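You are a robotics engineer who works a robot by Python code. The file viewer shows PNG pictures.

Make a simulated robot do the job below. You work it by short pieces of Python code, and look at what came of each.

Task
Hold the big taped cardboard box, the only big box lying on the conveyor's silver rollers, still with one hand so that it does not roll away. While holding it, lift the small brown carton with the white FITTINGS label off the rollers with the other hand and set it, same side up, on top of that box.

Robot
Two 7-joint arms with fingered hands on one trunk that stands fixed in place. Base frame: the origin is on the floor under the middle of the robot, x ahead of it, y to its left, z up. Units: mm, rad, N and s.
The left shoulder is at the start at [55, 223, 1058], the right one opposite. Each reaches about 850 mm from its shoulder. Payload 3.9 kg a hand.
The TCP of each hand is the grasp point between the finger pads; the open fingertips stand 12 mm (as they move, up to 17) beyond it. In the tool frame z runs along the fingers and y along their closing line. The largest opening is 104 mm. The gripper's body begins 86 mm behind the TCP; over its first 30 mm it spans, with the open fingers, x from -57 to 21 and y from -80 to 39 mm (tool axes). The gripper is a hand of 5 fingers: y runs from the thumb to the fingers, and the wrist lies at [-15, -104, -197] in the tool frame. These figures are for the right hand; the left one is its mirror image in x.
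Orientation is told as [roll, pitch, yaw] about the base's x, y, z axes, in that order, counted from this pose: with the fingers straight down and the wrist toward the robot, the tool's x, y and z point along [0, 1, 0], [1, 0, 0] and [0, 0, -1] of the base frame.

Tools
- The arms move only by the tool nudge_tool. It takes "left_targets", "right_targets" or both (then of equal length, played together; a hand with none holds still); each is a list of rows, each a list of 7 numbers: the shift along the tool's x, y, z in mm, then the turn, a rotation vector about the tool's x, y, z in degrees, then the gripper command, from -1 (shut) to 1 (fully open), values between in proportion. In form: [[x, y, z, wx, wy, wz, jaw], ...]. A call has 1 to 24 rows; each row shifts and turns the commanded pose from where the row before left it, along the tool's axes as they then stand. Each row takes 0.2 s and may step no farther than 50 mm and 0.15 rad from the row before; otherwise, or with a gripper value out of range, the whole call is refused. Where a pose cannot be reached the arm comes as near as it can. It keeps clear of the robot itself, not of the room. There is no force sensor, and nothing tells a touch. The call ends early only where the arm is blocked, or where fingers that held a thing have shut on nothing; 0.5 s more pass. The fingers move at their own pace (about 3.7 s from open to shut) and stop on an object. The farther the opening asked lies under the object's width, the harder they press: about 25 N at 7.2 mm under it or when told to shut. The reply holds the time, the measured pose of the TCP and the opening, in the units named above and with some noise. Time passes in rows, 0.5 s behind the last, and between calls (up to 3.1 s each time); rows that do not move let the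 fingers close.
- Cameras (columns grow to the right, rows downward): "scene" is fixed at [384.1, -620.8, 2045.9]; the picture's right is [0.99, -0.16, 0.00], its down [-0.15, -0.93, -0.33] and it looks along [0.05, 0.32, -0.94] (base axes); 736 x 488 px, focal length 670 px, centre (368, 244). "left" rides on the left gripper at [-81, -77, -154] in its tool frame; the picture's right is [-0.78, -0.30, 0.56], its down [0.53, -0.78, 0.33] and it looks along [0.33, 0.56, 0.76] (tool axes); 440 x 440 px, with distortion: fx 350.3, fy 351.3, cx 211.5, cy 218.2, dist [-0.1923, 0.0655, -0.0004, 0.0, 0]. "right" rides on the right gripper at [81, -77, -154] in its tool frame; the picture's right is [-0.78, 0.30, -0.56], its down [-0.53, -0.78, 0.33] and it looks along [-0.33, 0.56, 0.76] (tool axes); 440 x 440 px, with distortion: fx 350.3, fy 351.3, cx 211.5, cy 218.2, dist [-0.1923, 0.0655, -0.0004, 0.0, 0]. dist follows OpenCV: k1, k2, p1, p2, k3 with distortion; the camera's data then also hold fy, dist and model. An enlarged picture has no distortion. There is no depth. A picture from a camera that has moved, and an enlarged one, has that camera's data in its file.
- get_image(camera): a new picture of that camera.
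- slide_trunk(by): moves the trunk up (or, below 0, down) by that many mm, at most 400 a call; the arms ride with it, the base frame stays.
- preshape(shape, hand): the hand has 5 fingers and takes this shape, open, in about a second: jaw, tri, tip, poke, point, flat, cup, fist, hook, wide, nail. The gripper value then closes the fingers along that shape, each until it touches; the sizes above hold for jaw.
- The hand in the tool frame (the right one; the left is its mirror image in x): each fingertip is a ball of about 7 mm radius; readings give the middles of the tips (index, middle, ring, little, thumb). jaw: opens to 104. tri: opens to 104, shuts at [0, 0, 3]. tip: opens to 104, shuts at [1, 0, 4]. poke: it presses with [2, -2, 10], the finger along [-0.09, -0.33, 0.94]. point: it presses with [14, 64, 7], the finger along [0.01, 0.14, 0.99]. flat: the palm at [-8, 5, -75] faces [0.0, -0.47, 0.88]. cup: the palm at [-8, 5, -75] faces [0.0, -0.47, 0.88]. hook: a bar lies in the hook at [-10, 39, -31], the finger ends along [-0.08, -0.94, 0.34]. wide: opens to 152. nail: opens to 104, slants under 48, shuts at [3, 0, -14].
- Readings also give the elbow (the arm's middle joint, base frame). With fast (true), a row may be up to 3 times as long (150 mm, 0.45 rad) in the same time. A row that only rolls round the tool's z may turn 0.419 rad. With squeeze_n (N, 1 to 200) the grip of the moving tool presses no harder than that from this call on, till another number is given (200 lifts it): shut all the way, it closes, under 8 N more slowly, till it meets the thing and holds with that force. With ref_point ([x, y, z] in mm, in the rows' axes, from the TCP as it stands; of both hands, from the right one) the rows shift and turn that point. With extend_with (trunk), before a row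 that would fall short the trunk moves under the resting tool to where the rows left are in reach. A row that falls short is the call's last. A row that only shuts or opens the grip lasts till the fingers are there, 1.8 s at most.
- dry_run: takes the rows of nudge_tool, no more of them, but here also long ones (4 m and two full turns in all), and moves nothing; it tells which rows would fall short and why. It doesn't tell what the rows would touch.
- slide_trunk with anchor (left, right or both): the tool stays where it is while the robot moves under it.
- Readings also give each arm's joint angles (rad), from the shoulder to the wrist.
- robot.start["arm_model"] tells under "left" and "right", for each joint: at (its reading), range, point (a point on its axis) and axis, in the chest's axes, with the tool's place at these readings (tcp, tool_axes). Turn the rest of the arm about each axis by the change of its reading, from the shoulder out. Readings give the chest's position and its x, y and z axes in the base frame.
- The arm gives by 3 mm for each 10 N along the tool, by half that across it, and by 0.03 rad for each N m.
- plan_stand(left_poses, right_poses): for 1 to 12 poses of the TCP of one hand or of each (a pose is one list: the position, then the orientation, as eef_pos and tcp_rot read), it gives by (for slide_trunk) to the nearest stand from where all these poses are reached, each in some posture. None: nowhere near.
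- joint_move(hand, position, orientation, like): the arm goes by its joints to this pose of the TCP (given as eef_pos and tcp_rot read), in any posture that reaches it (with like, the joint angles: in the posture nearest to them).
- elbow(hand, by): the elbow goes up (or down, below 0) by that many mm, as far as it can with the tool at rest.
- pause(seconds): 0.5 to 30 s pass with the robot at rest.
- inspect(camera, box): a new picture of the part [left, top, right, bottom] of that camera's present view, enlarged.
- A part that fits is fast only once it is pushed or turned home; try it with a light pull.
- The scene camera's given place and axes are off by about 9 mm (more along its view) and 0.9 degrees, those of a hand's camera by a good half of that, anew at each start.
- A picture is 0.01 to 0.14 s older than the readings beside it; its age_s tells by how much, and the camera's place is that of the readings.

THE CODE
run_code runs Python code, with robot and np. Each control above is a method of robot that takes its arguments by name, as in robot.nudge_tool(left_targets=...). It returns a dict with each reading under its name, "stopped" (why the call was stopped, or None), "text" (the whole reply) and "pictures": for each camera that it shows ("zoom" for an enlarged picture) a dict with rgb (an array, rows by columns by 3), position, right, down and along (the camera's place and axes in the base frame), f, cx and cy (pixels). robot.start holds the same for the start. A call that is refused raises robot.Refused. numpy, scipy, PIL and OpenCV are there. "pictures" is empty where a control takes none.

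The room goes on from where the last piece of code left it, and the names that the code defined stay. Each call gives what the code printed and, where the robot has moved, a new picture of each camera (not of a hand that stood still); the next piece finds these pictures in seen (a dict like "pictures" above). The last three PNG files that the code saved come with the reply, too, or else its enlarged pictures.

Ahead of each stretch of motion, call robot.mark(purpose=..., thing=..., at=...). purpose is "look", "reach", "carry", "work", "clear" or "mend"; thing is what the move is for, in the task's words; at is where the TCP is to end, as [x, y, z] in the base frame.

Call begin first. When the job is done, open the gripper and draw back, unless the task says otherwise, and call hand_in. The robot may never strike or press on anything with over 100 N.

Request:
begin()

```text
The code runs in /workdir/runs/start0.
time: 0.0
left_eef_pos: [436.9, -18.8, 1056.2]
left_tcp_rot: [0.0, 0.001, 0.001]
left_width: 103.8
left_shape: jaw
left_fingertips: [[-5.9, 57.1, 3.0], [11.9, 58.8, 4.1], [27.9, 59.4, -0.1], [42.6, 56.7, -18.6], [0.7, -58.9, 1.8]]
left_joint angles: [2.185, 0.283, -1.393, 1.868, -1.71, 1.74, -1.585]
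left_elbow: [339.1, 294.6, 1204.7]
right_eef_pos: [379.4, -332.2, 1107.7]
right_tcp_rot: [0.002, 0.001, 0.0]
right_width: 103.8
right_shape: jaw
right_fingertips: [[6.3, 58.1, 2.6], [-10.4, 59.2, 3.9], [-28.3, 59.2, -0.5], [-42.5, 57.2, -18.6], [0.5, -59.0, 2.0]]
right_joint angles: [0.476, 2.189, 0.229, 2.08, 2.032, -1.173, 0.592]
right_elbow: [13.2, -488.1, 1246.8]
trunk travel left (down, up): [-181.0, 210.0]
chest position: [16.8, -1.7, 1062.2]
chest axes: [[0.9874, 0.0, -0.1581], [0.0002, 1.0, 0.0015], [0.1581, -0.0015, 0.9874]]
at 0 s; pictures: scene, right, left
```

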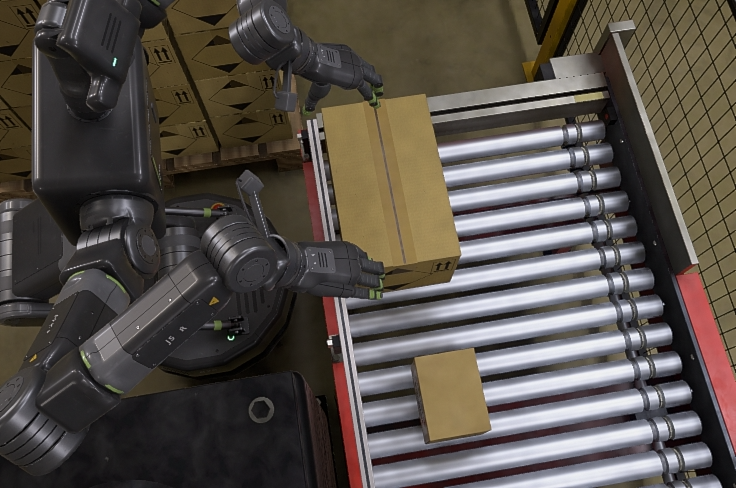

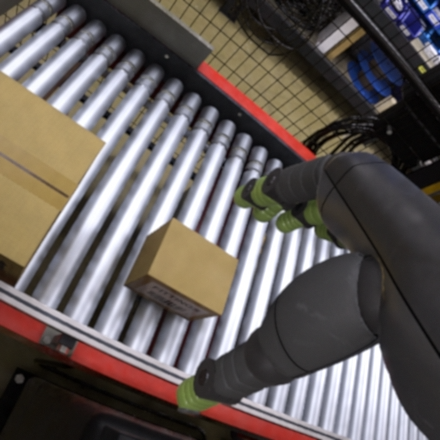

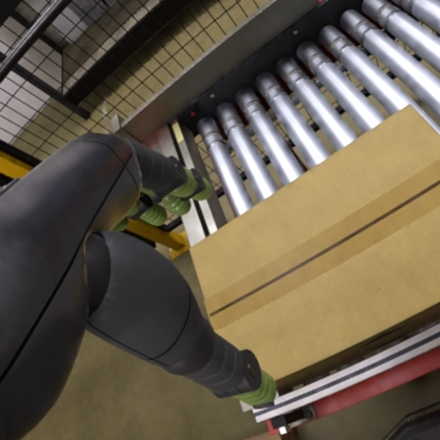

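```python
import numpy as np, cv2
from PIL import Image
S=robot.start
print(S.keys())
for k,p in S['pictures'].items():
    print(k,{a:(b if a!='rgb' else b.shape) for a,b in p.items()})
print(S['arm_model'])
z1=robot.inspect(camera='scene',box=[390,330,520,460])
z2=robot.inspect(camera='scene',box=[290,80,500,310])
z3=robot.inspect(camera='right',box=[110,200,250,340])
for z in (z1,z2,z3):
    print({a:(b if a!='rgb' else b.shape) for a,b in z['pictures']['zoom'].items()})
```

```text
dict_keys(['stopped', 'text', 'time', 'left_eef_pos', 'left_tcp_rot', 'left_width', 'left_shape', 'left_fingertips', 'left_joint angles', 'left_elbow', 'right_eef_pos', 'right_tcp_rot', 'right_width', 'right_shape', 'right_fingertips', 'right_joint angles', 'right_elbow', 'trunk travel left (down, up)', 'chest position', 'chest axes', 'pictures', 'arm_model'])
scene {'position': array([ 384.1, -620.8, 2045.9]), 'right': array([ 0.9865, -0.1639,  0.    ]), 'down': array([-0.1549, -0.9323, -0.3269]), 'along': array([ 0.0536,  0.3225, -0.945 ]), 'f': 670.4, 'cx': 368.0, 'cy': 244.0, 'age_s': 0.074, 'rgb': (488, 736, 3)}
right {'position': array([ 301.9, -250.4, 1262.8]), 'right': array([ 0.2964, -0.7765,  0.556 ]), 'down': array([-0.7776, -0.5342, -0.3315]), 'along': array([ 0.5545, -0.3341, -0.7622]), 'f': 350.3, 'cx': 211.5, 'cy': 218.2, 'fy': 351.3, 'dist': array([-0.1923,  0.0655, -0.0004,  0.    ,  0.    ]), 'model': 'radial', 'age_s': 0.026, 'rgb': (440, 440, 3)}
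left {'position': array([ 359.1, -100.8, 1210.8]), 'right': array([-0.296 , -0.7756, -0.5576]), 'down': array([-0.7778,  0.5346, -0.3307]), 'along': array([ 0.5545,  0.3358, -0.7614]), 'f': 350.3, 'cx': 211.5, 'cy': 218.2, 'fy': 351.3, 'dist': array([-0.1923,  0.0655, -0.0004,  0.    ,  0.    ]), 'model': 'radial', 'age_s': 0.019, 'rgb': (440, 440, 3)}
{'left': {'at': [2.18515, 0.28292, -1.39347, 1.86733, -1.71025, 1.74062, -1.58441], 'range': [[-1.15192, 2.96706], [-0.40143, 2.56563], [-2.56563, 2.56563], [0.03491, 2.51327], [-2.86234, 2.86234], [-2.00713, 2.00713], [-3.00197, 3.00197]], 'point': [[39.1, 155.2, 0.3], [39.2, 224.7, 0.2], [116.2, 252.2, 54.6], [298.5, 297.4, 187.7], [303.4, 201.9, 212.5], [280.3, -0.7, 239.0], [320.0, -0.7, 200.9]], 'axis': [[-0.0002, -1.0, 0.0015], [-0.5771, 0.0014, 0.8167], [-0.7843, -0.2799, -0.5537], [0.6082, -0.1707, -0.7752], [0.1121, 0.9853, -0.129], [0.6937, 0.0153, 0.7201], [-0.7202, 0.0012, 0.6937]], 'slides': [False, False, False, False, False, False, False], 'tcp': [414.6, -16.0, 60.7], 'tool_axes': [[-0.0003, 1.0, -0.0021], [0.9875, 0.0007, 0.1577], [0.1577, -0.002, -0.9875]]}, 'right': {'at': [0.4756, 2.18829, 0.22934, 2.08131, 2.03226, -1.17199, 0.59079], 'range': [[-1.15192, 2.96706], [-0.40143, 2.56563], [-2.56563, 2.56563], [0.03491, 2.51327], [-2.86234, 2.86234], [-2.00713, 2.00713], [-3.00197, 3.00197]], 'point': [[39.1, -151.9, 0.7], [39.0, -221.4, 0.9], [12.9, -301.5, 51.5], [-32.4, -485.6, 182.0], [49.0, -448.8, 224.2], [215.8, -343.3, 282.0], [255.4, -343.4, 243.9]], 'axis': [[-0.0002, -1.0, 0.0015], [-0.8886, -0.0005, -0.4586], [-0.2657, -0.8145, 0.5158], [-0.566, 0.5649, 0.6004], [0.8108, 0.5134, 0.2812], [0.3858, -0.8299, 0.4029], [0.7205, -0.0017, -0.6934]], 'slides': [False, False, False, False, False, False,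 False], 'tcp': [350.1, -328.7, 103.8], 'tool_axes': [[0.0005, 1.0, -0.0019], [0.9874, -0.0002, 0.1581], [0.1581, -0.002, -0.9874]]}}
{'position': array([ 384.1, -620.8, 2045.9]), 'right': array([ 0.9865, -0.1639,  0.    ]), 'down': array([-0.1549, -0.9323, -0.3269]), 'along': array([ 0.0536,  0.3225, -0.945 ]), 'f': 2516.5, 'cx': 41.4, 'cy': -322.8, 'age_s': 0.074, 'rgb': (488, 736, 3)}
{'position': array([ 384.1, -620.8, 2045.9]), 'right': array([ 0.9865, -0.1639,  0.    ]), 'down': array([-0.1549, -0.9323, -0.3269]), 'along': array([ 0.0536,  0.3225, -0.945 ]), 'f': 1422.4, 'cx': 310.7, 'cy': 348.0, 'age_s': 0.074, 'rgb': (488, 736, 3)}
{'position': array([ 301.9, -250.4, 1262.8]), 'right': array([ 0.2964, -0.7765,  0.556 ]), 'down': array([-0.7776, -0.5342, -0.3315]), 'along': array([ 0.5545, -0.3341, -0.7622]), 'f': 1061.2, 'cx': 320.1, 'cy': 56.2, 'age_s': 0.026, 'rgb': (440, 440, 3)}
at 0 s; pictures: 002_zoom.png, 003_zoom.png, 004_zoom.png
```

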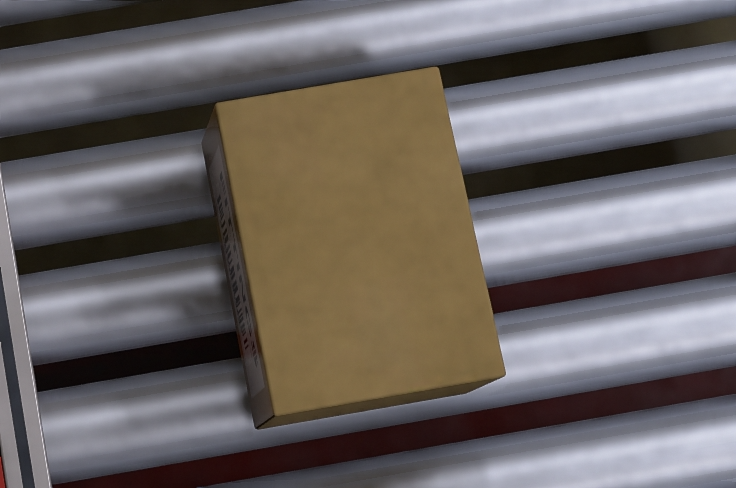

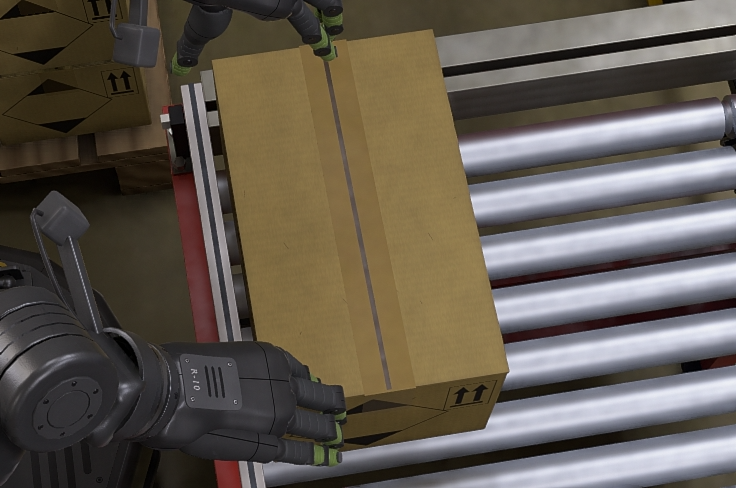

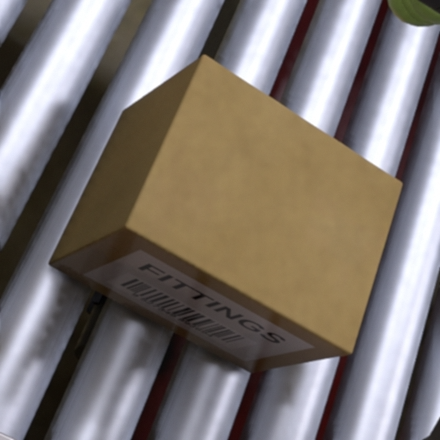

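```python
def ray(p,uv):
    u,v=uv
    if 'dist' in p:
        K=np.array([[p['f'],0,p['cx']],[0,p['fy'],p['cy']],[0,0,1.]])
        x,y=cv2.undistortPointsIter(np.array([[[u,v]]],float),K,np.array(p['dist']),None,None,(3,100,1e-9))[0,0]
    else:
        x,y=(u-p['cx'])/p['f'],(v-p['cy'])/p['f']
    d=p['right']*x+p['down']*y+p['along']
    return np.array(p['position'],float),d/np.linalg.norm(d)
def tri(*obs):
    A=np.zeros((3,3));b=np.zeros(3);rs=[]
    for p,uv in obs:
        o,d=ray(p,uv);M=np.eye(3)-np.outer(d,d);A+=M;b+=M@o;rs.append((o,M))
    X=np.linalg.solve(A,b)
    return X.round(1),[round(float(np.linalg.norm(M@(X-o))),1) for o,M in rs]
def onz(p,uv,z):
    o,d=ray(p,uv);return (o+d*(z-o[2])/d[2]).round(1)
def proj(p,X):
    d=np.array(X,float)-p['position'];x=d@p['right']/(d@p['along']);y=d@p['down']/(d@p['along'])
    if 'dist' in p:
        k1,k2,p1,p2,k3=p['dist'];r=x*x+y*y;s=1+k1*r+k2*r*r
        x,y=x*s+2*p1*x*y+p2*(r+2*x*x),y*s+p1*(r+2*y*y)+2*p2*x*y
        return np.array([p['f']*x+p['cx'],p['fy']*y+p['cy']])
    return np.array([p['f']*x+p['cx'],p['f']*y+p['cy']])
Z1,Z2,Z3=[z['pictures']['zoom'] for z in (z1,z2,z3)]
for n,a,b in [('near-left',(217,103),(126,227)),('far-left',(439,67),(204,55)),('far-right',(505,375),(402,182)),('near-right',(274,416),(352,354)),('nr bottom',(256,429),(255,372)),('nl bottom',(202,143),(50,264))]:
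    print(n,tri((Z1,a),(Z3,b)))
z4=robot.inspect(camera='right',box=[0,60,220,300]);Z4=z4['pictures']['zoom']
z5=robot.inspect(camera='left',box=[160,200,360,430]);Z5=z5['pictures']['zoom']
z6=robot.inspect(camera='left',box=[290,40,440,220]);Z6=z6['pictures']['zoom']
```

```text
near-left (array([ 515.6, -415.5,  727.9]), [5.7, 5.7])
far-left (array([ 633.9, -415. ,  731.6]), [6.8, 6.8])
far-right (array([ 634.3, -573.6,  732.5]), [7.5, 7.5])
near-right (array([ 515.4, -575.4,  729.7]), [6.4, 6.4])
nr bottom (array([ 516.4, -576.4,  613.4]), [7.3, 7.3])
nl bottom (array([ 516.2, -417.1,  608. ]), [7.6, 7.6])
at 0 s; pictures: 005_zoom.png, 006_zoom.png, 007_zoom.png
```

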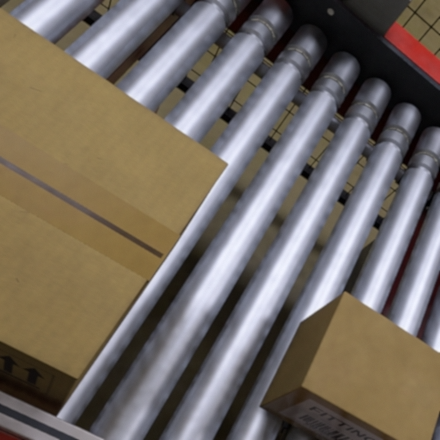

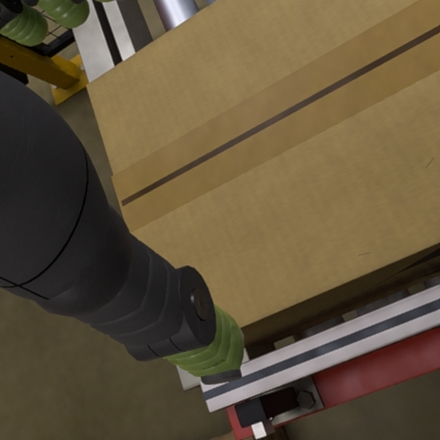

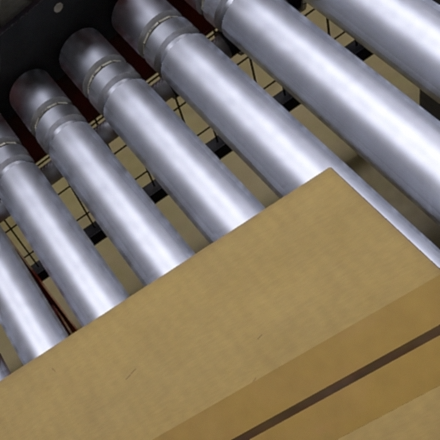

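```python
print('far right top', tri((Z2,(508,372)),(Z4,(228,163))), tri((Z2,(508,372)),(Z6,(332,167))), tri((Z4,(228,163)),(Z6,(332,167))))
print('far left top', tri((Z2,(433,29)),(Z5,(87,85))))
print('seam right', tri((Z2,(389,389)),(Z4,(162,256))))
print('seam left', tri((Z2,(322,44)),(Z5,(122,204))))
for z in (790,810,830):
    print(z,[onz(Z2,uv,z) for uv in [(213,59),(433,29),(508,372),(389,389)]], [onz(Z4,uv,z) for uv in [(228,163),(162,256),(77,380)]],[onz(Z5,uv,z) for uv in [(87,85),(122,204),(243,328)]],onz(Z6,(332,167),z))
print(onz(Z2,(486,428),610))
```

```text
far right top (array([ 632.4, -243.7,  807.9]), [7.6, 7.6]) (array([ 634.1, -243.8,  788. ]), [1.8, 1.8]) (array([ 625.6, -236.4,  814.3]), [5.9, 5.9])
far left top (array([632.8, 127. , 798.5]), [6.2, 6.2])
seam right (array([ 522.4, -242.2,  803. ]), [6.2, 6.2])
seam left (array([519.4, 127.6, 800.5]), [6.7, 6.7])
790 [array([408.8, 127.1, 790. ]), array([633.6, 124.8, 790. ]), array([ 632.3, -245.5,  790. ]), array([ 520.2, -243.7,  790. ])] [array([ 650.7, -236.7,  790. ]), array([ 533.1, -237. ,  790. ]), array([ 414.7, -239. ,  790. ])] [array([640.9, 139. , 790. ]), array([525.3, 141.4, 790. ]), array([407.7,  80.9, 790. ])] [ 634.6 -242.3  790. ]
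810 [array([408.5, 115.2, 810. ]), array([629.6, 112.9, 810. ]), array([ 628.3, -251.5,  810. ]), array([ 518. , -249.7,  810. ])] [array([ 636. , -237.2,  810. ]), array([ 523.3, -237.6,  810. ]), array([ 409.9, -239.4,  810. ])] [array([627.5, 127.6, 810. ]), array([517.4, 129.8, 810. ]), array([405.3,  72.3, 810. ])] [ 621.5 -235.6  810. ]
830 [array([408.1, 103.2, 830. ]), array([625.6, 101. , 830. ]), array([ 624.4, -257.5,  830. ]), array([ 515.9, -255.7,  830. ])] [array([ 621.2, -237.8,  830. ]), array([ 513.6, -238.1,  830. ]), array([ 405.1, -239.9,  830. ])] [array([614.1, 116.2, 830. ]), array([509.5, 118.3, 830. ]), array([403. ,  63.6, 830. ])] [ 608.4 -228.9  830. ]
[ 632.2 -248.4  610. ]
at 0 s; pictures: none, as the robot has not moved
```

```python
z7=robot.inspect(camera='scene',box=[265,30,395,125]);Z7=z7['pictures']['zoom']
z8=robot.inspect(camera='scene',box=[285,230,405,310]);Z8=z8['pictures']['zoom']
from scipy.spatial.transform import Rotation as Rot
R0=np.array([[0,1,0],[1,0,0],[0,0,-1.]]).T
def Rtool(rpy): return Rot.from_euler('xyz',rpy).as_matrix()@R0
def tips(r,h):
    return np.array(r[h+'_eef_pos'])+np.array(r[h+'_fingertips'])@Rtool(r[h+'_tcp_rot']).T
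for Z,h,n in ((Z7,'left','a.png'),(Z8,'right','b.png')):
    im=Z['rgb'].copy()
    im=(255*(im/255.)**0.7).astype(np.uint8)
    for t in tips(S,h):
        uv=proj(Z,t);print(h,t.round(1),uv.round(1))
        cv2.circle(im,tuple(int(round(a)) for a in uv),int(7*Z['f']/((t-Z['position'])@Z['along'])),(255,0,0),1)
    Image.fromarray(im).save(n)
```

```text
left [ 494.   -24.6 1053.1] [595.7 346.8]
left [ 495.7   -6.8 1052. ] [591.7 301.7]
left [ 496.3    9.2 1056.2] [585.5 253.2]
left [ 493.6   23.9 1074.7] [570.3 184.7]
left [ 378.   -18.2 1054.5] [244.1 378.3]
right [ 437.5 -325.9 1105.1] [526.3 186.3]
right [ 438.6 -342.6 1103.7] [542.3 252.6]
right [ 438.6 -360.5 1108.1] [555.  318.4]
right [ 436.6 -374.7 1126.2] [557.6 356.7]
right [ 320.4 -331.7 1105.8] [ 47.5 284.7]
at 0 s; pictures: a.png, b.png
```

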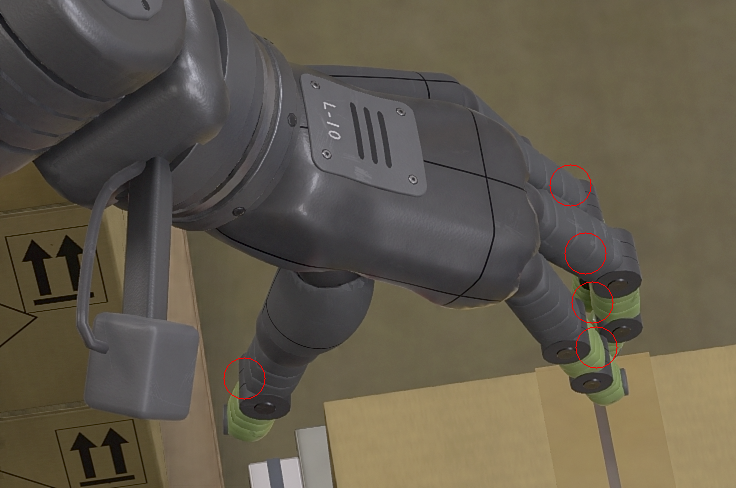

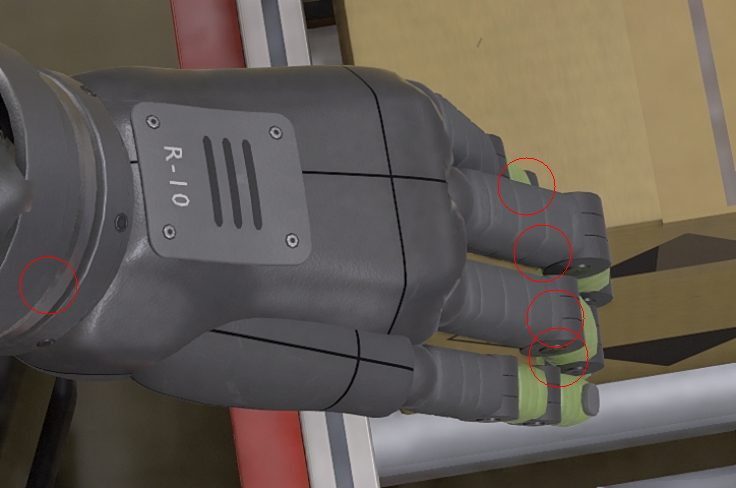

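```python
from scipy.optimize import least_squares
def corr(p,e):
    A=np.array([p['right'],p['down'],p['along']]).T
    A2=A@Rot.from_rotvec(e[3:]).as_matrix()
    q=dict(p);q['position']=np.array(p['position'])+A@e[:3];q['right'],q['down'],q['along']=A2.T
    return q
def corner(b,zr,s):
    cx,cy,yaw,lx,ly,h=b
    c,sn=np.cos(yaw),np.sin(yaw);dx,dy=s[0]*lx/2,s[1]*ly/2
    return np.array([cx+c*dx-sn*dy,cy+sn*dx+c*dy,zr+s[2]*h])
OBS=[('s',Z1,'c',(-1,1,1),(217,103)),('s',Z1,'c',(1,1,1),(439,67)),('s',Z1,'c',(1,-1,1),(505,375)),('s',Z1,'c',(-1,-1,1),(274,416)),('s',Z1,'c',(-1,-1,0),(256,429)),('s',Z1,'c',(-1,1,0),(202,143)),
('r',Z3,'c',(-1,1,1),(126,227)),('r',Z3,'c',(1,1,1),(204,55)),('r',Z3,'c',(1,-1,1),(402,182)),('r',Z3,'c',(-1,-1,1),(352,354)),('r',Z3,'c',(-1,-1,0),(255,372)),('r',Z3,'c',(-1,1,0),(50,264)),
('s',Z2,'b',(1,-1,1),(508,372)),('s',Z2,'b',(1,1,1),(433,29)),('s',Z2,'b',(-1,1,1),(213,59)),('s',Z2,'b',(0,-1,1),(389,389)),('s',Z2,'b',(1,-1,0),(486,428)),
('r',Z4,'b',(1,-1,1),(228,163)),('r',Z4,'b',(0,-1,1),(162,256)),('r',Z4,'b',(-1,-1,1),(77,380)),
('l',Z5,'b',(1,1,1),(87,85)),('l',Z5,'b',(0,1,1),(122,204)),('l',Z6,'b',(1,-1,1),(332,167)),
('s',Z7,'p',tips(S,'left')[4],(250,419)),('s',Z7,'p',tips(S,'left')[0],(604,385)),('s',Z8,'p',tips(S,'right')[3],(568,398))]
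def res(x):
    E={'s':x[0:6],'r':x[6:12],'l':x[12:18]};c=x[18:24];b=x[24:30];zr=x[30]
    r=list(E['s']/np.array([5,5,8,.009,.009,.009]))+list(E['r']/np.array([3,3,4,.005,.005,.005]))+list(E['l']/np.array([3,3,4,.005,.005,.005]))
    for cam,p,o,s,uv in OBS:
        X=s if o=='p' else corner(c if o=='c' else b,zr,s)
        q=corr(p,E[cam]);d=(X-q['position'])@q['along']
        r+=list((proj(q,X)-uv)*d/p['f']/(1.8 if o=='p' else 1.0))
    return np.array(r)
x0=np.r_[np.zeros(18),575,-495,0,118,160,120,520,-56,0,220,370,200,610]
def fit():
    s=least_squares(res,x0,x_scale='jac');x=s.x;sd=np.sqrt(np.diag(np.linalg.inv(s.jac.T@s.jac)))
    np.set_printoptions(suppress=True,precision=3,linewidth=150)
    print('cams',x[:18].reshape(3,6));print('carton',x[18:24],sd[18:24]);print('box',x[24:30],sd[24:30]);print('zr',x[30],sd[30],'tops',x[30]+x[23],x[30]+x[29]);print(s.fun.round(1))
    return x
X=fit()
print(robot.plan_stand(left_poses=[[480,70,820,0,0,-0.5]],right_poses=[[575,-490,700,0,0,0],[575,-490,950,0,0,0],[520,-120,900,0,0,0]])['text'])
```

```text
cams [[-0.9    0.148 -0.39   0.01  -0.001 -0.001]
 [-2.959  0.194 -2.081 -0.008 -0.002  0.004]
 [-2.286 -1.599 -1.767  0.    -0.003 -0.008]]
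carton [ 568.797 -485.816    0.002  118.407  157.586  113.186] [2.31  2.318 0.004 1.085 1.28  2.117]
box [518.785 -51.826  -0.004 223.686 368.302 184.03 ] [1.675 2.35  0.004 1.775 2.66  3.215]
zr 625.013534673797 6.5452779792654665 tops 738.1993330058231 809.043318047083
[-0.2  0.  -0.   1.2 -0.1 -0.1 -1.   0.1 -0.5 -1.6 -0.3  0.8 -0.8 -0.5 -0.4  0.  -0.5 -1.6 -0.7  0.9 -0.5  0.3  0.5  0.2  0.3 -0.2  0.3 -0.4  0.3
 -1.5  0.1 -0.  -0.  -0.4  0.2  0.3 -0.  -0.2 -0.3  0.5  0.4  0.2  0.5 -0.4  0.6 -0.4 -0.2  0.4 -0.4  0.9 -0.6  0.4 -0.1  0.5  0.   0.4 -0.7 -1.4
 -0.2  0.4  0.4  0.3 -0.5 -0.8  0.4 -0.7 -0.2 -0.1 -0.3  0.1]
by: -100.0
at 0 s; pictures: scene
```

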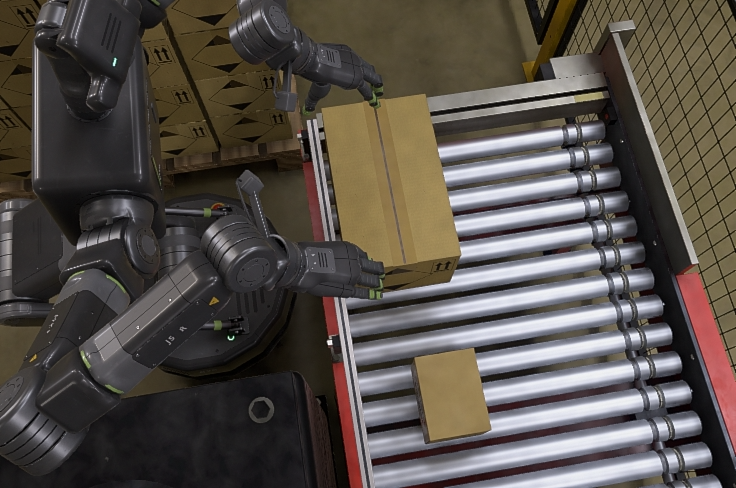

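```python
def rows_from(p0,Ra,poses,jaws):
    rows=[];p=np.array(p0,float);R=Ra
    if np.isscalar(jaws): jaws=[jaws]*len(poses)
    for (q,Q),j in zip(poses,jaws):
        d=R.T@(np.array(q,float)-p);w=np.degrees(Rot.from_matrix(R.T@Q).as_rotvec())
        rows.append([float(a) for a in (*d,*w,j)]);p=np.array(q,float);R=Q
    return rows
def pose(r,h): return np.array(r[h+'_eef_pos'],float),Rtool(r[h+'_tcp_rot'])
pl,Rl=pose(S,'left');pr,Rr=pose(S,'right')
def dry(**k):
    try:
        r=robot.dry_run(**k);print(r['text'])
    except robot.Refused as e: print('refused',e)
for pitch in (0,-0.15,0.15):
    Q=Rtool([0,pitch,0]);print('right pitch',pitch)
    dry(right_targets=rows_from(pr,Rr,[([569,-480,800],Q),([569,-480,705],Q),([569,-480,930],Q),([519,-120,930],Q),([519,-120,890],Q)],1))
for pitch,yaw in ((0,-0.5),(0.25,-0.5),(0.25,0),(0.35,-0.3)):
    Q=Rtool([0,pitch,yaw]);print('left',pitch,yaw, 'palm normal',Q@[0,-.47,.88])
    dry(left_targets=rows_from(pl,Rl,[([480,70,850],Q),([480,70,780],Q)],1))
```

```text
right pitch 0
every row is in reach
right fingertips at the last pose, as now bent (base frame): [[576.0, -113.0, 889.0], [577.0, -130.0, 888.0], [577.0, -147.0, 892.0], [575.0, -162.0, 911.0], [459.0, -119.0, 890.0]]
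right pitch -0.15
right hand would fall short: row 4, 5 (row 4: joint 2, 7 at its end (1 is at the shoulder); short by 282.0 mm and 0.0 rad; another posture of the arm reaches the last pose; with extend_with the robot looks for a place from which the rows are in reach)
right fingertips at the last pose, as now bent (base frame): [[576.0, -113.0, 898.0], [577.0, -130.0, 897.0], [577.0, -147.0, 901.0], [572.0, -162.0, 919.0], [460.0, -119.0, 881.0]]
right pitch 0.15
every row is in reach
right fingertips at the last pose, as now bent (base frame): [[575.0, -113.0, 880.0], [576.0, -130.0, 879.0], [577.0, -147.0, 883.0], [578.0, -162.0, 902.0], [460.0, -119.0, 899.0]]
left 0 -0.5 palm normal [-0.412  0.225 -0.88 ]
every row is in reach
left fingertips at the last pose, as now bent (base frame): [[527.0, 38.0, 779.0], [536.0, 52.0, 778.0], [545.0, 66.0, 782.0], [549.0, 81.0, 801.0], [427.0, 99.0, 780.0]]
left 0.25 -0.5 palm normal [-0.591  0.323 -0.736]
every row is in reach
left fingertips at the last pose, as now bent (base frame): [[524.0, 39.0, 764.0], [533.0, 53.0, 763.0], [543.0, 67.0, 767.0], [552.0, 80.0, 786.0], [428.0, 98.0, 794.0]]
left 0.25 0 palm normal [-0.673  0.    -0.736]
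every row is in reach
left fingertips at the last pose, as now bent (base frame): [[534.0, 65.0, 764.0], [535.0, 82.0, 763.0], [537.0, 99.0, 767.0], [539.0, 114.0, 786.0], [421.0, 71.0, 794.0]]
left 0.35 -0.3 palm normal [-0.71   0.22  -0.665]
every row is in reach
left fingertips at the last pose, as now bent (base frame): [[528.0, 49.0, 759.0], [534.0, 65.0, 758.0], [541.0, 81.0, 761.0], [549.0, 94.0, 780.0], [425.0, 87.0, 800.0]]
at 0 s; pictures: scene
```

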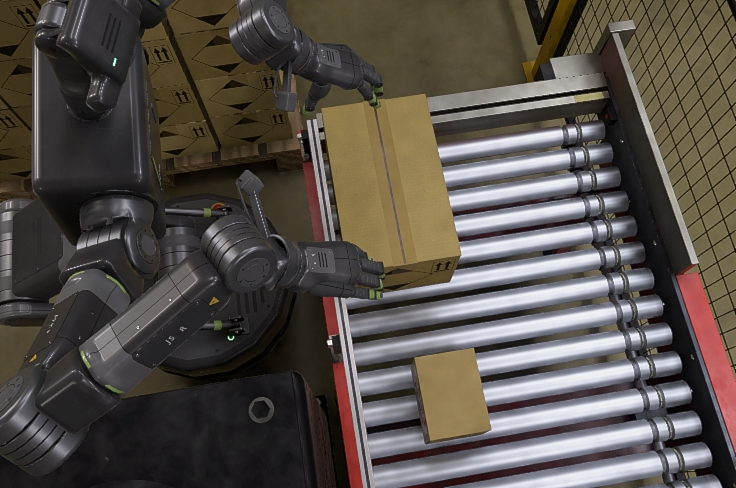

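```python
AM=S['arm_model']
def fk(h,q,cp,CA):
    m=AM[h];R=np.eye(3);t=np.zeros(3);pts=[]
    for i in range(7):
        a=np.array(m['axis'][i]);p=np.array(m['point'][i])
        pts.append(R@p+t)
        Ri=Rot.from_rotvec(a/np.linalg.norm(a)*(q[i]-m['at'][i])).as_matrix()
        t=R@(p-Ri@p)+t;R=R@Ri
    C=np.array(CA).T
    return cp+C@(R@np.array(m['tcp'])+t),C@R@np.array(m['tool_axes']).T,[cp+C@p for p in pts]
cp0=np.array(S['chest position']);CA0=S['chest axes']
def track(h,q,poses,cp,n=15):
    lo,hi=np.array(AM[h]['range']).T;q=np.array(q,float)
    p,R,_=fk(h,q,cp,CA0)
    for P,Q in poses:
        w=Rot.from_matrix(R.T@Q).as_rotvec()
        for s in np.linspace(0,1,n+1)[1:]:
            pp=p+(np.array(P)-p)*s;RR=R@Rot.from_rotvec(w*s).as_matrix();q0=q.copy()
            def f(x):
                a,B,_=fk(h,x,cp,CA0)
                return np.r_[a-pp,200*Rot.from_matrix(B.T@RR).as_rotvec(),2*(x-q0)]
            sol=least_squares(f,np.clip(q,lo+1e-4,hi-1e-4),bounds=(lo,hi));q=sol.x
        p,R=np.array(P,float),Q
        pts=fk(h,q,cp,CA0)[2]
        print(P,'q',q.round(2),'err',np.linalg.norm(sol.fun[:6]).round(1),'elbow',pts[3].round(),'wrist',pts[5].round())
Q=Rtool([0,0,0])
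for dz in (0,-50,-100):
    print(dz)
    track('right',S['right_joint angles'],[([569,-480,800],Q),([569,-480,705],Q),([569,-480,930],Q),([519,-120,930],Q),([519,-120,890],Q)],cp0+[0,0,dz])
    for rpy in ([0,0,-0.5],[0,-0.25,-0.3]):
        track('left',S['left_joint angles'],[([480,70,815],Rtool(rpy))],cp0+[0,0,dz])
print(robot.plan_stand(right_poses=[[569,-480,705,0,0,0]])['text'])
print(robot.plan_stand(right_poses=[[519,-120,930,0,0,0]])['text'])
print(robot.plan_stand(left_poses=[[480,70,815,0,0,-0.5]])['text'])
```

```text
0
[569, -480, 800] q [-0.76  2.08  0.39  1.47  1.82 -0.4   0.24] err 0.0 elbow [ 199. -506. 1143.] wrist [ 465. -495.  997.]
[569, -480, 705] q [-1.07  2.15  0.42  1.36  1.82 -0.17  0.28] err 0.0 elbow [ 238. -492. 1103.] wrist [ 465. -495.  902.]
[569, -480, 930] q [-0.47  2.07  0.43  1.46  1.91 -0.73  0.15] err 0.0 elbow [ 166. -507. 1178.] wrist [ 465. -495. 1127.]
[519, -120, 930] q [-0.72  2.57  0.96  1.99  1.34 -1.02  1.47] err 0.0 elbow [ 282. -388. 1228.] wrist [ 415. -135. 1127.]
[519, -120, 890] q [-0.82  2.57  0.95  2.01  1.21 -1.02  1.56] err 0.0 elbow [ 297. -388. 1206.] wrist [ 415. -135. 1087.]
[480, 70, 815] q [ 1.7   0.72 -1.69  2.08 -2.2   1.07 -2.1 ] err 0.0 elbow [ 315.  423. 1048.] wrist [ 395.  133. 1012.]
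[480, 70, 815] q [ 1.7   0.72 -1.82  2.24 -2.68  1.2  -1.62] err 0.0 elbow [ 315.  424. 1043.] wrist [341. 129. 980.]
-50
[569, -480, 800] q [-0.62  2.08  0.36  1.49  1.87 -0.52  0.2 ] err 0.0 elbow [ 184. -506. 1111.] wrist [ 465. -495.  997.]
[569, -480, 705] q [-0.89  2.12  0.37  1.43  1.84 -0.27  0.25] err 0.0 elbow [ 219. -498. 1080.] wrist [ 465. -495.  902.]
[569, -480, 930] q [-0.39  2.11  0.43  1.41  1.99 -0.83  0.1 ] err 0.0 elbow [ 162. -500. 1147.] wrist [ 465. -495. 1127.]
[519, -120, 930] q [-0.63  2.57  0.99  1.94  1.5  -1.06  1.35] err 0.0 elbow [ 264. -388. 1200.] wrist [ 415. -135. 1127.]
[519, -120, 890] q [-0.7   2.57  0.97  1.99  1.38 -1.03  1.45] err 0.0 elbow [ 278. -388. 1183.] wrist [ 415. -135. 1087.]
[480, 70, 815] q [ 1.77  0.72 -1.6   2.09 -2.07  1.15 -2.16] err 0.0 elbow [ 314.  425. 1018.] wrist [ 395.  133. 1012.]
[480, 70, 815] q [ 1.78  0.74 -1.73  2.27 -2.52  1.24 -1.69] err 0.0 elbow [ 312.  428. 1017.] wrist [341. 129. 980.]
-100
[569, -480, 800] q [-0.5   2.09  0.36  1.48  1.93 -0.63  0.15] err 0.0 elbow [ 173. -505. 1078.] wrist [ 465. -495.  997.]
[569, -480, 705] q [-0.73  2.1   0.34  1.47  1.87 -0.39  0.22] err 0.0 elbow [ 201. -502. 1051.] wrist [ 465. -495.  902.]
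[569, -480, 930] q [-0.34  2.16  0.45  1.33  2.07 -0.93  0.05] err 0.0 elbow [ 162. -490. 1115.] wrist [ 465. -495. 1127.]
[519, -120, 930] q [-0.56  2.57  1.05  1.87  1.62 -1.13  1.23] err 0.0 elbow [ 250. -387. 1164.] wrist [ 415. -135. 1127.]
[519, -120, 890] q [-0.61  2.56  1.    1.93  1.52 -1.07  1.33] err 0.0 elbow [ 261. -388. 1153.] wrist [ 415. -135. 1087.]
[480, 70, 815] q [ 1.84  0.72 -1.51  2.07 -1.94  1.23 -2.21] err 0.0 elbow [313. 424. 987.] wrist [ 395.  133. 1012.]
[480, 70, 815] q [ 1.86  0.74 -1.63  2.28 -2.35  1.28 -1.76] err 0.0 elbow [308. 430. 990.] wrist [341. 129. 980.]
by: -100.0
by: 0.0
by: 0.0
at 0 s; pictures: scene
```

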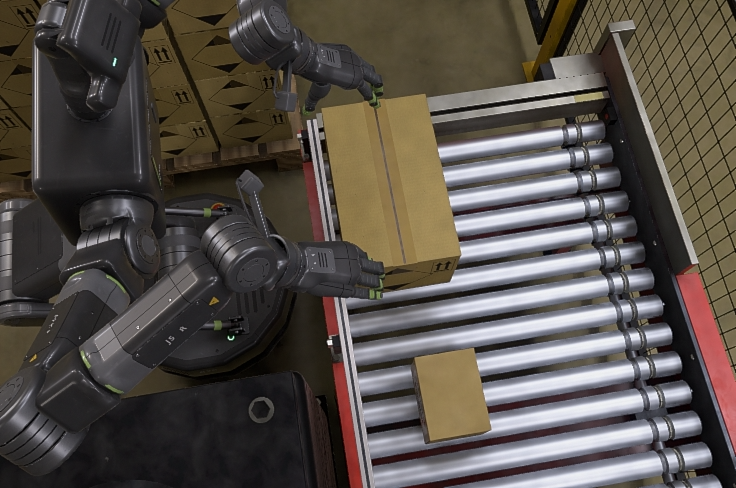

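```python
def show(r):
    for k in r:
        if k not in('text','pictures','arm_model'): print(k,r[k])
robot.mark(purpose='reach',thing='big taped cardboard box',at=[505,65,817])
r=robot.slide_trunk(by=-100)
robot.mark(purpose='reach',thing='small brown carton with the FITTINGS label',at=[569,-480,712])
r=robot.preshape(shape='wide',hand='right');show(r)
```

```text
stopped None
time 2.7
left_eef_pos [436.8, -19.3, 957.0]
left_tcp_rot [0.001, 0.001, 0.002]
left_width 103.8
left_shape jaw
left_fingertips [[-5.9, 57.1, 3.0], [11.9, 58.8, 4.1], [27.9, 59.4, -0.1], [42.6, 56.7, -18.6], [0.7, -58.9, 1.8]]
left_joint angles [2.347, 0.244, -1.232, 1.951, -1.66, 1.911, -1.482]
left_elbow [391.4, 282.2, 1079.6]
right_eef_pos [380.4, -332.9, 1008.9]
right_tcp_rot [-0.001, 0.003, -0.001]
right_width 151.5
right_shape wide
right_fingertips [[6.4, 81.4, -14.2], [-11.4, 81.0, -12.0], [-27.4, 78.6, -13.0], [-45.6, 73.8, -33.3], [-0.1, -83.6, -15.3]]
right_joint angles [0.794, 2.04, 0.339, 2.128, 2.026, -1.433, 0.649]
right_elbow [52.3, -510.1, 1082.8]
trunk travel left (down, up) [-81.0, 310.0]
chest position [68.7, -1.5, 949.3]
chest axes [[0.9422, 0.0005, -0.3351], [0.0, 1.0, 0.0016], [0.3351, -0.0015, 0.9422]]
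at 3 s; pictures: scene, right, left
```

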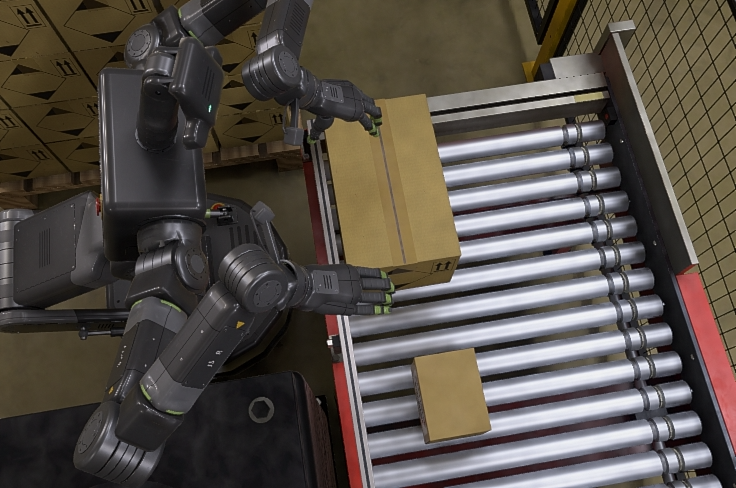

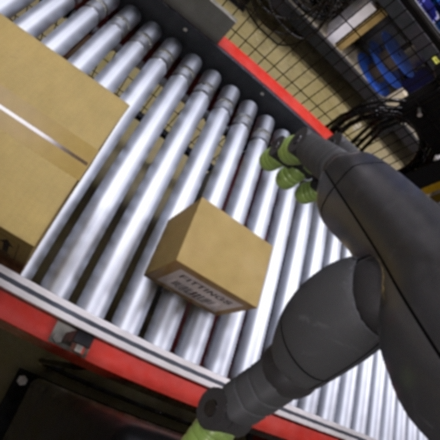

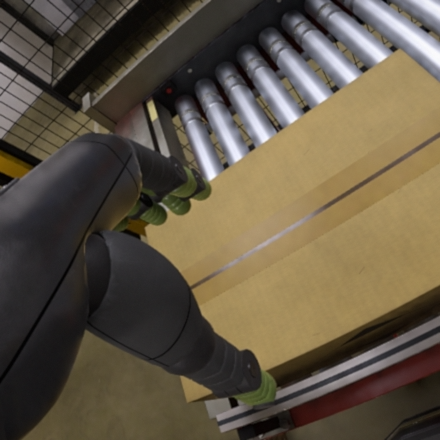

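```python
R1=r;seen1=dict(seen)
Z9=robot.inspect(camera='right',box=[135,185,285,330])['pictures']['zoom']
Z10=robot.inspect(camera='right',box=[0,85,170,270])['pictures']['zoom']
Z11=robot.inspect(camera='left',box=[130,30,440,420])['pictures']['zoom']
```

```text
at 3 s; pictures: 027_zoom.png, 028_zoom.png, 029_zoom.png
```

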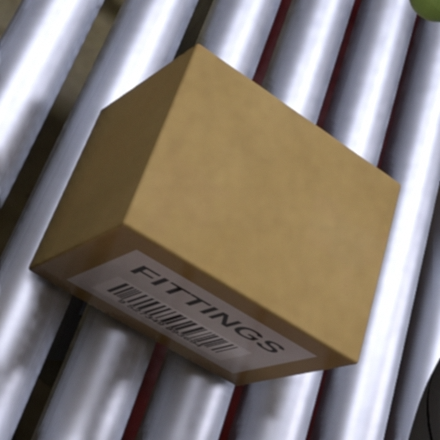

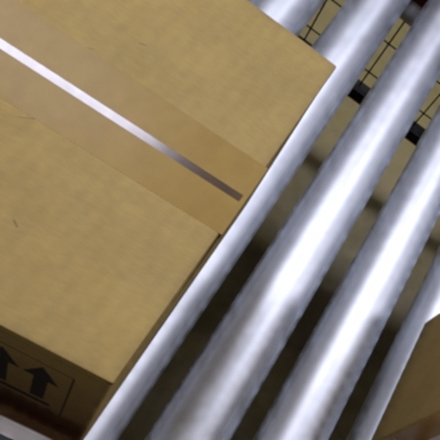

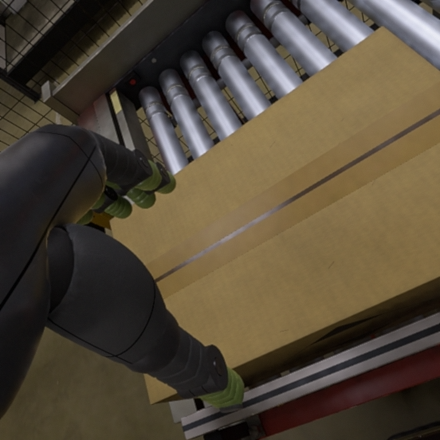

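```python
OBS+=[('r',Z9,'c',(-1,1,1),(124,222)),('r',Z9,'c',(1,1,1),(198,43)),('r',Z9,'c',(1,-1,1),(400,185)),('r',Z9,'c',(-1,-1,1),(358,362)),('r',Z9,'c',(-1,-1,0),(238,385)),('r',Z9,'c',(-1,1,0),(29,268)),('r',Z9,'c',(1,1,0),(101,110)),
('r',Z10,'b',(1,-1,1),(335,66)),('r',Z10,'b',(0,-1,1),(242,198)),('r',Z10,'b',(-1,-1,1),(112,383)),
('l',Z11,'b',(1,-1,1),(383,26)),('l',Z11,'b',(-1,1,1),(150,404))]
X=fit()
sc=corr(seen1['scene'],X[:6])
print('rollers',[onz(sc,uv,600) for uv in [(500,145),(500,168),(500,192),(500,216)]])
print('end bar',[onz(sc,uv,700) for uv in [(500,92),(500,110)]])
Q=Rtool([0,0,0]);QL=Rtool([0,0,-0.6])
pl,Rl=pose(R1,'left');pr,Rr=pose(R1,'right')
dry(right_targets=rows_from(pr,Rr,[([569,-480,800],Q),([569,-480,700],Q),([569,-480,930],Q),([519,-115,930],Q),([519,-115,885],Q)],1),
    left_targets=rows_from(pl,Rl,[([505,55,817],QL)]*5,1))
cp0=np.array(R1['chest position']);CA0=R1['chest axes']
track('right',R1['right_joint angles'],[([569,-480,800],Q),([569,-480,705],Q),([569,-480,930],Q),([519,-120,930],Q),([519,-120,890],Q)],cp0)
track('left',R1['left_joint angles'],[([505,55,817],QL)],cp0)
```

```text
cams [[-0.805 -0.407 -2.428  0.01  -0.001 -0.001]
 [-3.376 -0.779 -2.508 -0.01  -0.001  0.004]
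 [-1.05  -0.819 -2.237  0.    -0.005 -0.009]]
carton [ 569.06  -486.572    0.001  118.261  158.277  115.751] [2.158 2.115 0.004 0.811 0.932 1.224]
box [519.124 -51.415  -0.004 224.143 369.339 186.494] [1.561 1.947 0.003 1.322 2.063 2.227]
zr 621.0511329690689 4.242967443009688 tops 736.8023037788075 807.5449443438968
[-0.2 -0.1 -0.3  1.1 -0.1 -0.1 -1.1 -0.3 -0.6 -2.1 -0.2  0.8 -0.4 -0.3 -0.6  0.1 -1.  -1.9 -0.5  0.7 -0.7  0.2  0.3  0.4  0.5 -0.2  0.3 -0.3  0.4
 -1.5  0.3 -0.2 -0.1 -0.2  0.3  0.6  0.1 -0.4 -1.3  0.3 -0.3  0.2  0.5 -0.4  0.5 -0.6 -0.2  0.3 -0.2  0.9 -0.7  0.8  0.   0.8  0.3  0.8 -0.2 -1.1
 -0.3  0.1  0.1 -0.2 -0.8 -0.6  0.4 -0.6 -0.3 -0.1 -0.4 -0.   0.   0.2 -0.4  0.1  0.1 -0.6 -0.   0.1  0.7  0.2  0.4  0.5  0.8 -0.3  0.1 -0.1 -0.6
  0.1 -0.5 -1.1  0.3  0.   0.6  0.6]
rollers [array([823.1,  88. , 600. ]), array([809.1,  27.9, 600. ]), array([794.8, -33.2, 600. ]), array([780.9, -92.8, 600. ])]
end bar [array([824.2, 173.8, 700. ]), array([813.3, 127.1, 700. ])]
every row is in reach
left fingertips at the last pose, as now bent (base frame): [[548.0, 18.0, 815.0], [559.0, 32.0, 814.0], [569.0, 45.0, 818.0], [575.0, 59.0, 837.0], [455.0, 89.0, 816.0]]
right fingertips at the last pose, as now bent (base frame): [[599.0, -107.0, 901.0], [598.0, -124.0, 899.0], [596.0, -141.0, 900.0], [591.0, -158.0, 921.0], [434.0, -113.0, 901.0]]
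[569, -480, 800] q [-0.04  1.91  0.27  1.66  1.73 -0.79  0.25] err 0.0 elbow [ 166. -530. 1036.] wrist [ 465. -495.  997.]
[569, -480, 705] q [-0.27  1.91  0.24  1.68  1.6  -0.53  0.36] err 0.0 elbow [ 187. -530. 1019.] wrist [ 465. -495.  902.]
[569, -480, 930] q [ 0.07  2.04  0.4   1.5   1.94 -1.05  0.13] err 0.0 elbow [ 165. -511. 1082.] wrist [ 465. -495. 1127.]
[519, -120, 930] q [-0.17  2.57  0.95  2.01  1.75 -1.09  1.28] err 0.0 elbow [ 255. -388. 1178.] wrist [ 415. -135. 1127.]
[519, -120, 890] q [-0.23  2.57  0.92  2.08  1.63 -1.04  1.39] err 0.0 elbow [ 269. -388. 1169.] wrist [ 415. -135. 1087.]
[505, 55, 817] q [ 1.93  0.69 -1.32  2.12 -1.9   1.35 -2.29] err 0.0 elbow [371. 416. 947.] wrist [ 427.  126. 1014.]
at 3 s; pictures: scene
```

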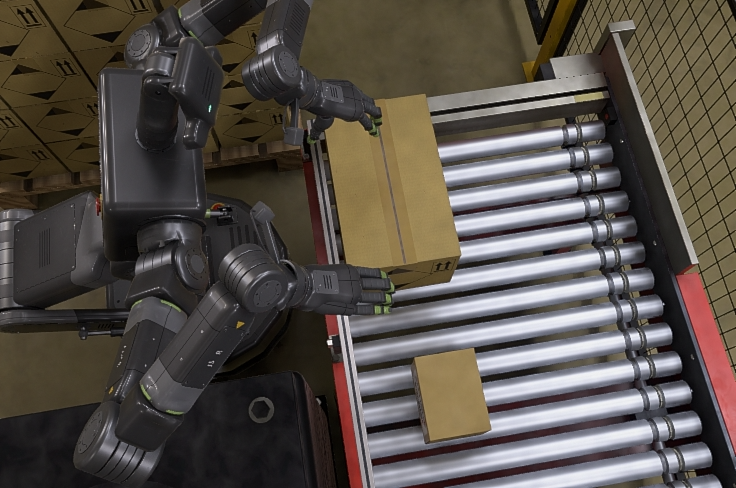

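```python
Z12=robot.inspect(camera='scene',box=[0,0,330,219])['pictures']['zoom']
Image.fromarray((255*(Z12['rgb']/255.)**0.55).astype(np.uint8)).save('a.png')
im=S['pictures']['scene']['rgb'][0:219,0:330]
Image.fromarray((255*(im/255.)**0.55).astype(np.uint8)).resize((990,657),Image.BICUBIC).save('b.png')
for uv in [(297,137),(220,150),(30,180)]:
    print(uv,onz(sc,uv,144))
```

```text
(297, 137) [327.7 445.2 144. ]
(220, 150) [ 80.5 439.  144. ]
(30, 180) [-514.6  431.2  144. ]
at 3 s; pictures: a.png, b.png
```

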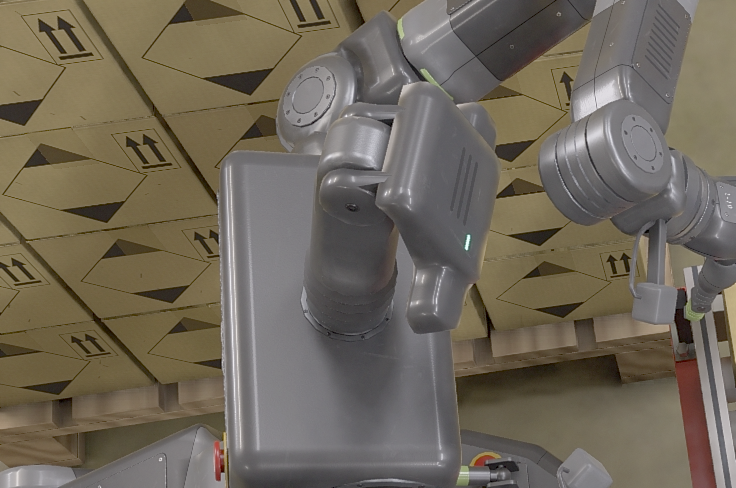

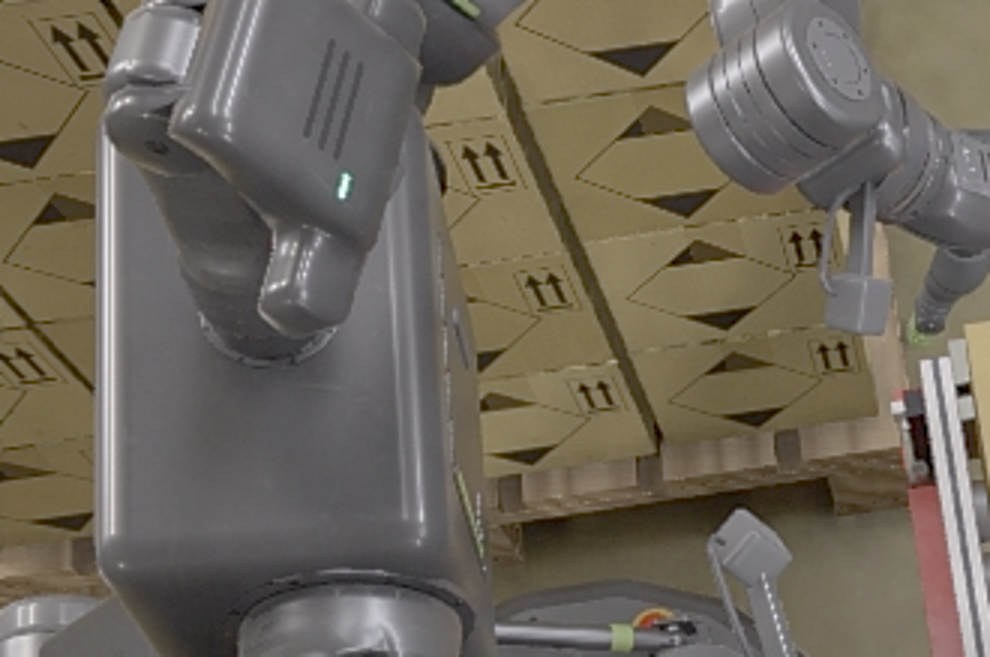

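```python
uvs=np.array([(657,447),(625,357),(583,243),(528,107)])/3
def f(x): return np.concatenate([proj(sc,[x[0],x[1],x[2]+i*187])-uv for i,uv in enumerate(uvs)])
s=least_squares(f,[80,440,144]);print(s.x,s.fun)
print('stack corner',onz(sc,(880/3,414/3),s.x[2]),onz(sc,(880/3,414/3),144),'seams',onz(sc,uvs[0],144),onz(corr(Z12,X[:6]),(160,384),144))
def segd(a,b,c):
    t=np.clip((c-a)@(b-a)/((b-a)@(b-a)),0,1);return np.linalg.norm(a+t*(b-a)-c)
def track2(h,q,P,Qe,cp,n=15):
    lo,hi=np.array(AM[h]['range']).T;q=np.array(q,float);p,R,_=fk(h,q,cp,CA0);w=Rot.from_matrix(R.T@Qe).as_rotvec()
    for s in np.linspace(0,1,n+1)[1:]:
        pp=p+(np.array(P)-p)*s;RR=R@Rot.from_rotvec(w*s).as_matrix();q0=q.copy()
        def f(x):
            a,B,_=fk(h,x,cp,CA0);return np.r_[a-pp,200*Rot.from_matrix(B.T@RR).as_rotvec(),2*(x-q0)]
        q=least_squares(f,np.clip(q,lo+1e-4,hi-1e-4),bounds=(lo,hi)).x
    return q,fk(h,q,cp,CA0)[2]
for P,yaw in [([520,60,817],0),([545,60,817],0),([545,72,817],0),([545,65,817],-0.15),([545,60,817],-0.3)]:
    QQ=Rtool([0,0,yaw]);q,pts=track2('left',R1['left_joint angles'],P,QQ,cp0)
    cam=np.array(P)+QQ@[-81,-77,-154]
    print(P,yaw,q.round(2),'elbow',pts[3].round(),'clear',round(segd(pts[1][:2],pts[3][:2],np.array([305,440.]))),round(segd(pts[2][:2],pts[3][:2],np.array([305,440.]))),'p2',pts[2].round(),'cam',cam.round(),'camdist',np.linalg.norm(cam-[442,-49,1040]).round())
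```

```text
[ 90.311 437.339 155.717] [ 3.382 -0.779  0.794 -1.166 -1.105  0.385 -2.193  1.192]
stack corner [316.  437.  155.7] [315.6 443.6 144. ] seams [ 77.6 443.  144. ] [-385.3  436.6  144. ]
[520, 60, 817] 0 [ 2.05  0.54 -1.46  2.09 -2.02  1.65 -1.64] elbow [393. 375. 980.] clear 99 97 p2 [189. 274. 949.] cam [443. -21. 971.] camdist 74.0
[545, 60, 817] 0 [ 2.05  0.53 -1.46  2.   -2.04  1.61 -1.71] elbow [395. 372. 978.] clear 101 100 p2 [190. 273. 948.] cam [468. -21. 971.] camdist 79.0
[545, 72, 817] 0 [ 2.04  0.57 -1.46  2.02 -2.04  1.6  -1.72] elbow [390. 383. 976.] clear 91 90 p2 [188. 276. 947.] cam [468.  -9. 971.] camdist 84.0
[545, 65, 817] -0.15 [ 2.02  0.59 -1.43  2.02 -2.02  1.52 -1.88] elbow [387. 389. 969.] clear 85 84 p2 [187. 278. 945.] cam [457.  -4. 971.] camdist 84.0
[545, 60, 817] -0.3 [ 1.99  0.61 -1.4   2.01 -2.    1.44 -2.04] elbow [384. 396. 961.] clear 79 78 p2 [186. 280. 943.] cam [448.   5. 971.] camdist 88.0
at 3 s; pictures: none, as the robot has not moved
```

```python
def ease(n):
    t=np.linspace(0,1,n+1)[1:];return t*t*(3-2*t)
def bez(P,s):
    P=[np.array(p,float) for p in P]
    while len(P)>1: P=[a+(b-a)*s for a,b in zip(P[:-1],P[1:])]
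    return P[0]
def path(P,n,prof=None):
    u=np.linspace(0,1,400);C=np.array([bez(P,s) for s in u]);L=np.r_[0,np.cumsum(np.linalg.norm(np.diff(C,axis=0),axis=1))]
    prof=ease(n) if prof is None else prof
    return [bez(P,np.interp(s*L[-1],L,u)) for s in prof]
Q=Rtool([0,0,0])
n=14
t=np.linspace(0,1,n+1)[1:];soft=1-(1-t)**3*(1+3*t)
PL=path([pl,[548,65,930],[548,65,880],[548,65,817]],n,soft)
PR=path([pr,[520,-445,960],[570,-481,880],[570,-481,765]],n)
L=rows_from(pl,Q,[(p,Q) for p in PL],1);Rw=rows_from(pr,Q,[(p,Q) for p in PR],1)
print(np.array(PL).round(1),np.linalg.norm(np.array(Rw)[:,:3],axis=1).round())
robot.mark(purpose='reach',thing='big taped cardboard box',at=[548,65,817])
r=robot.nudge_tool(left_targets=L,right_targets=Rw);show(r)
cl=PL[-1];cr=PR[-1]
```

```text
[[441.7 -15.6 955.8]
 [454.3  -6.  952.3]
 [472.1   7.5 946.4]
 [492.4  22.8 937.5]
 [512.5  38.1 924.7]
 [529.7  51.1 907.3]
 [540.8  59.5 886. ]
 [545.8  63.4 864.8]
 [547.5  64.6 846.9]
 [547.9  64.9 833.4]
 [548.   65.  824.4]
 [548.   65.  819.3]
 [548.   65.  817.3]
 [548.   65.  817. ]] [ 5. 15. 23. 30. 35. 38. 40. 40. 38. 35. 30. 23. 15.  5.]
stopped None
time 6.7
left_eef_pos [547.1, 65.5, 817.5]
left_tcp_rot [0.001, 0.001, 0.002]
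left_width 103.8
left_shape jaw
left_fingertips [[-5.9, 57.1, 3.0], [11.9, 58.8, 4.1], [27.9, 59.4, -0.1], [42.6, 56.7, -18.6], [0.7, -58.9, 1.8]]
left_joint angles [2.164, 0.557, -1.595, 2.007, -1.972, 1.506, -1.672]
left_elbow [386.9, 378.3, 1009.5]
right_eef_pos [568.8, -479.1, 765.8]
right_tcp_rot [0.0, 0.0, -0.001]
right_width 151.8
right_shape wide
right_fingertips [[5.9, 81.6, -15.0], [-11.0, 82.4, -13.0], [-27.6, 83.1, -17.4], [-46.1, 77.0, -36.9], [-0.1, -83.6, -15.3]]
right_joint angles [-0.086, 1.897, 0.241, 1.693, 1.662, -0.709, 0.3]
right_elbow [165.9, -532.9, 1028.8]
left joints allow a turn about the tool's z of [0.873, -5.236]
right joints allow a turn about the tool's z of [2.967, -2.094]
trunk travel left (down, up) [-81.0, 310.0]
chest position [69.4, -1.3, 949.9]
chest axes [[0.9421, 0.0005, -0.3354], [0.0, 1.0, 0.0015], [0.3354, -0.0014, 0.9421]]
at 7 s; pictures: scene, right, left
```

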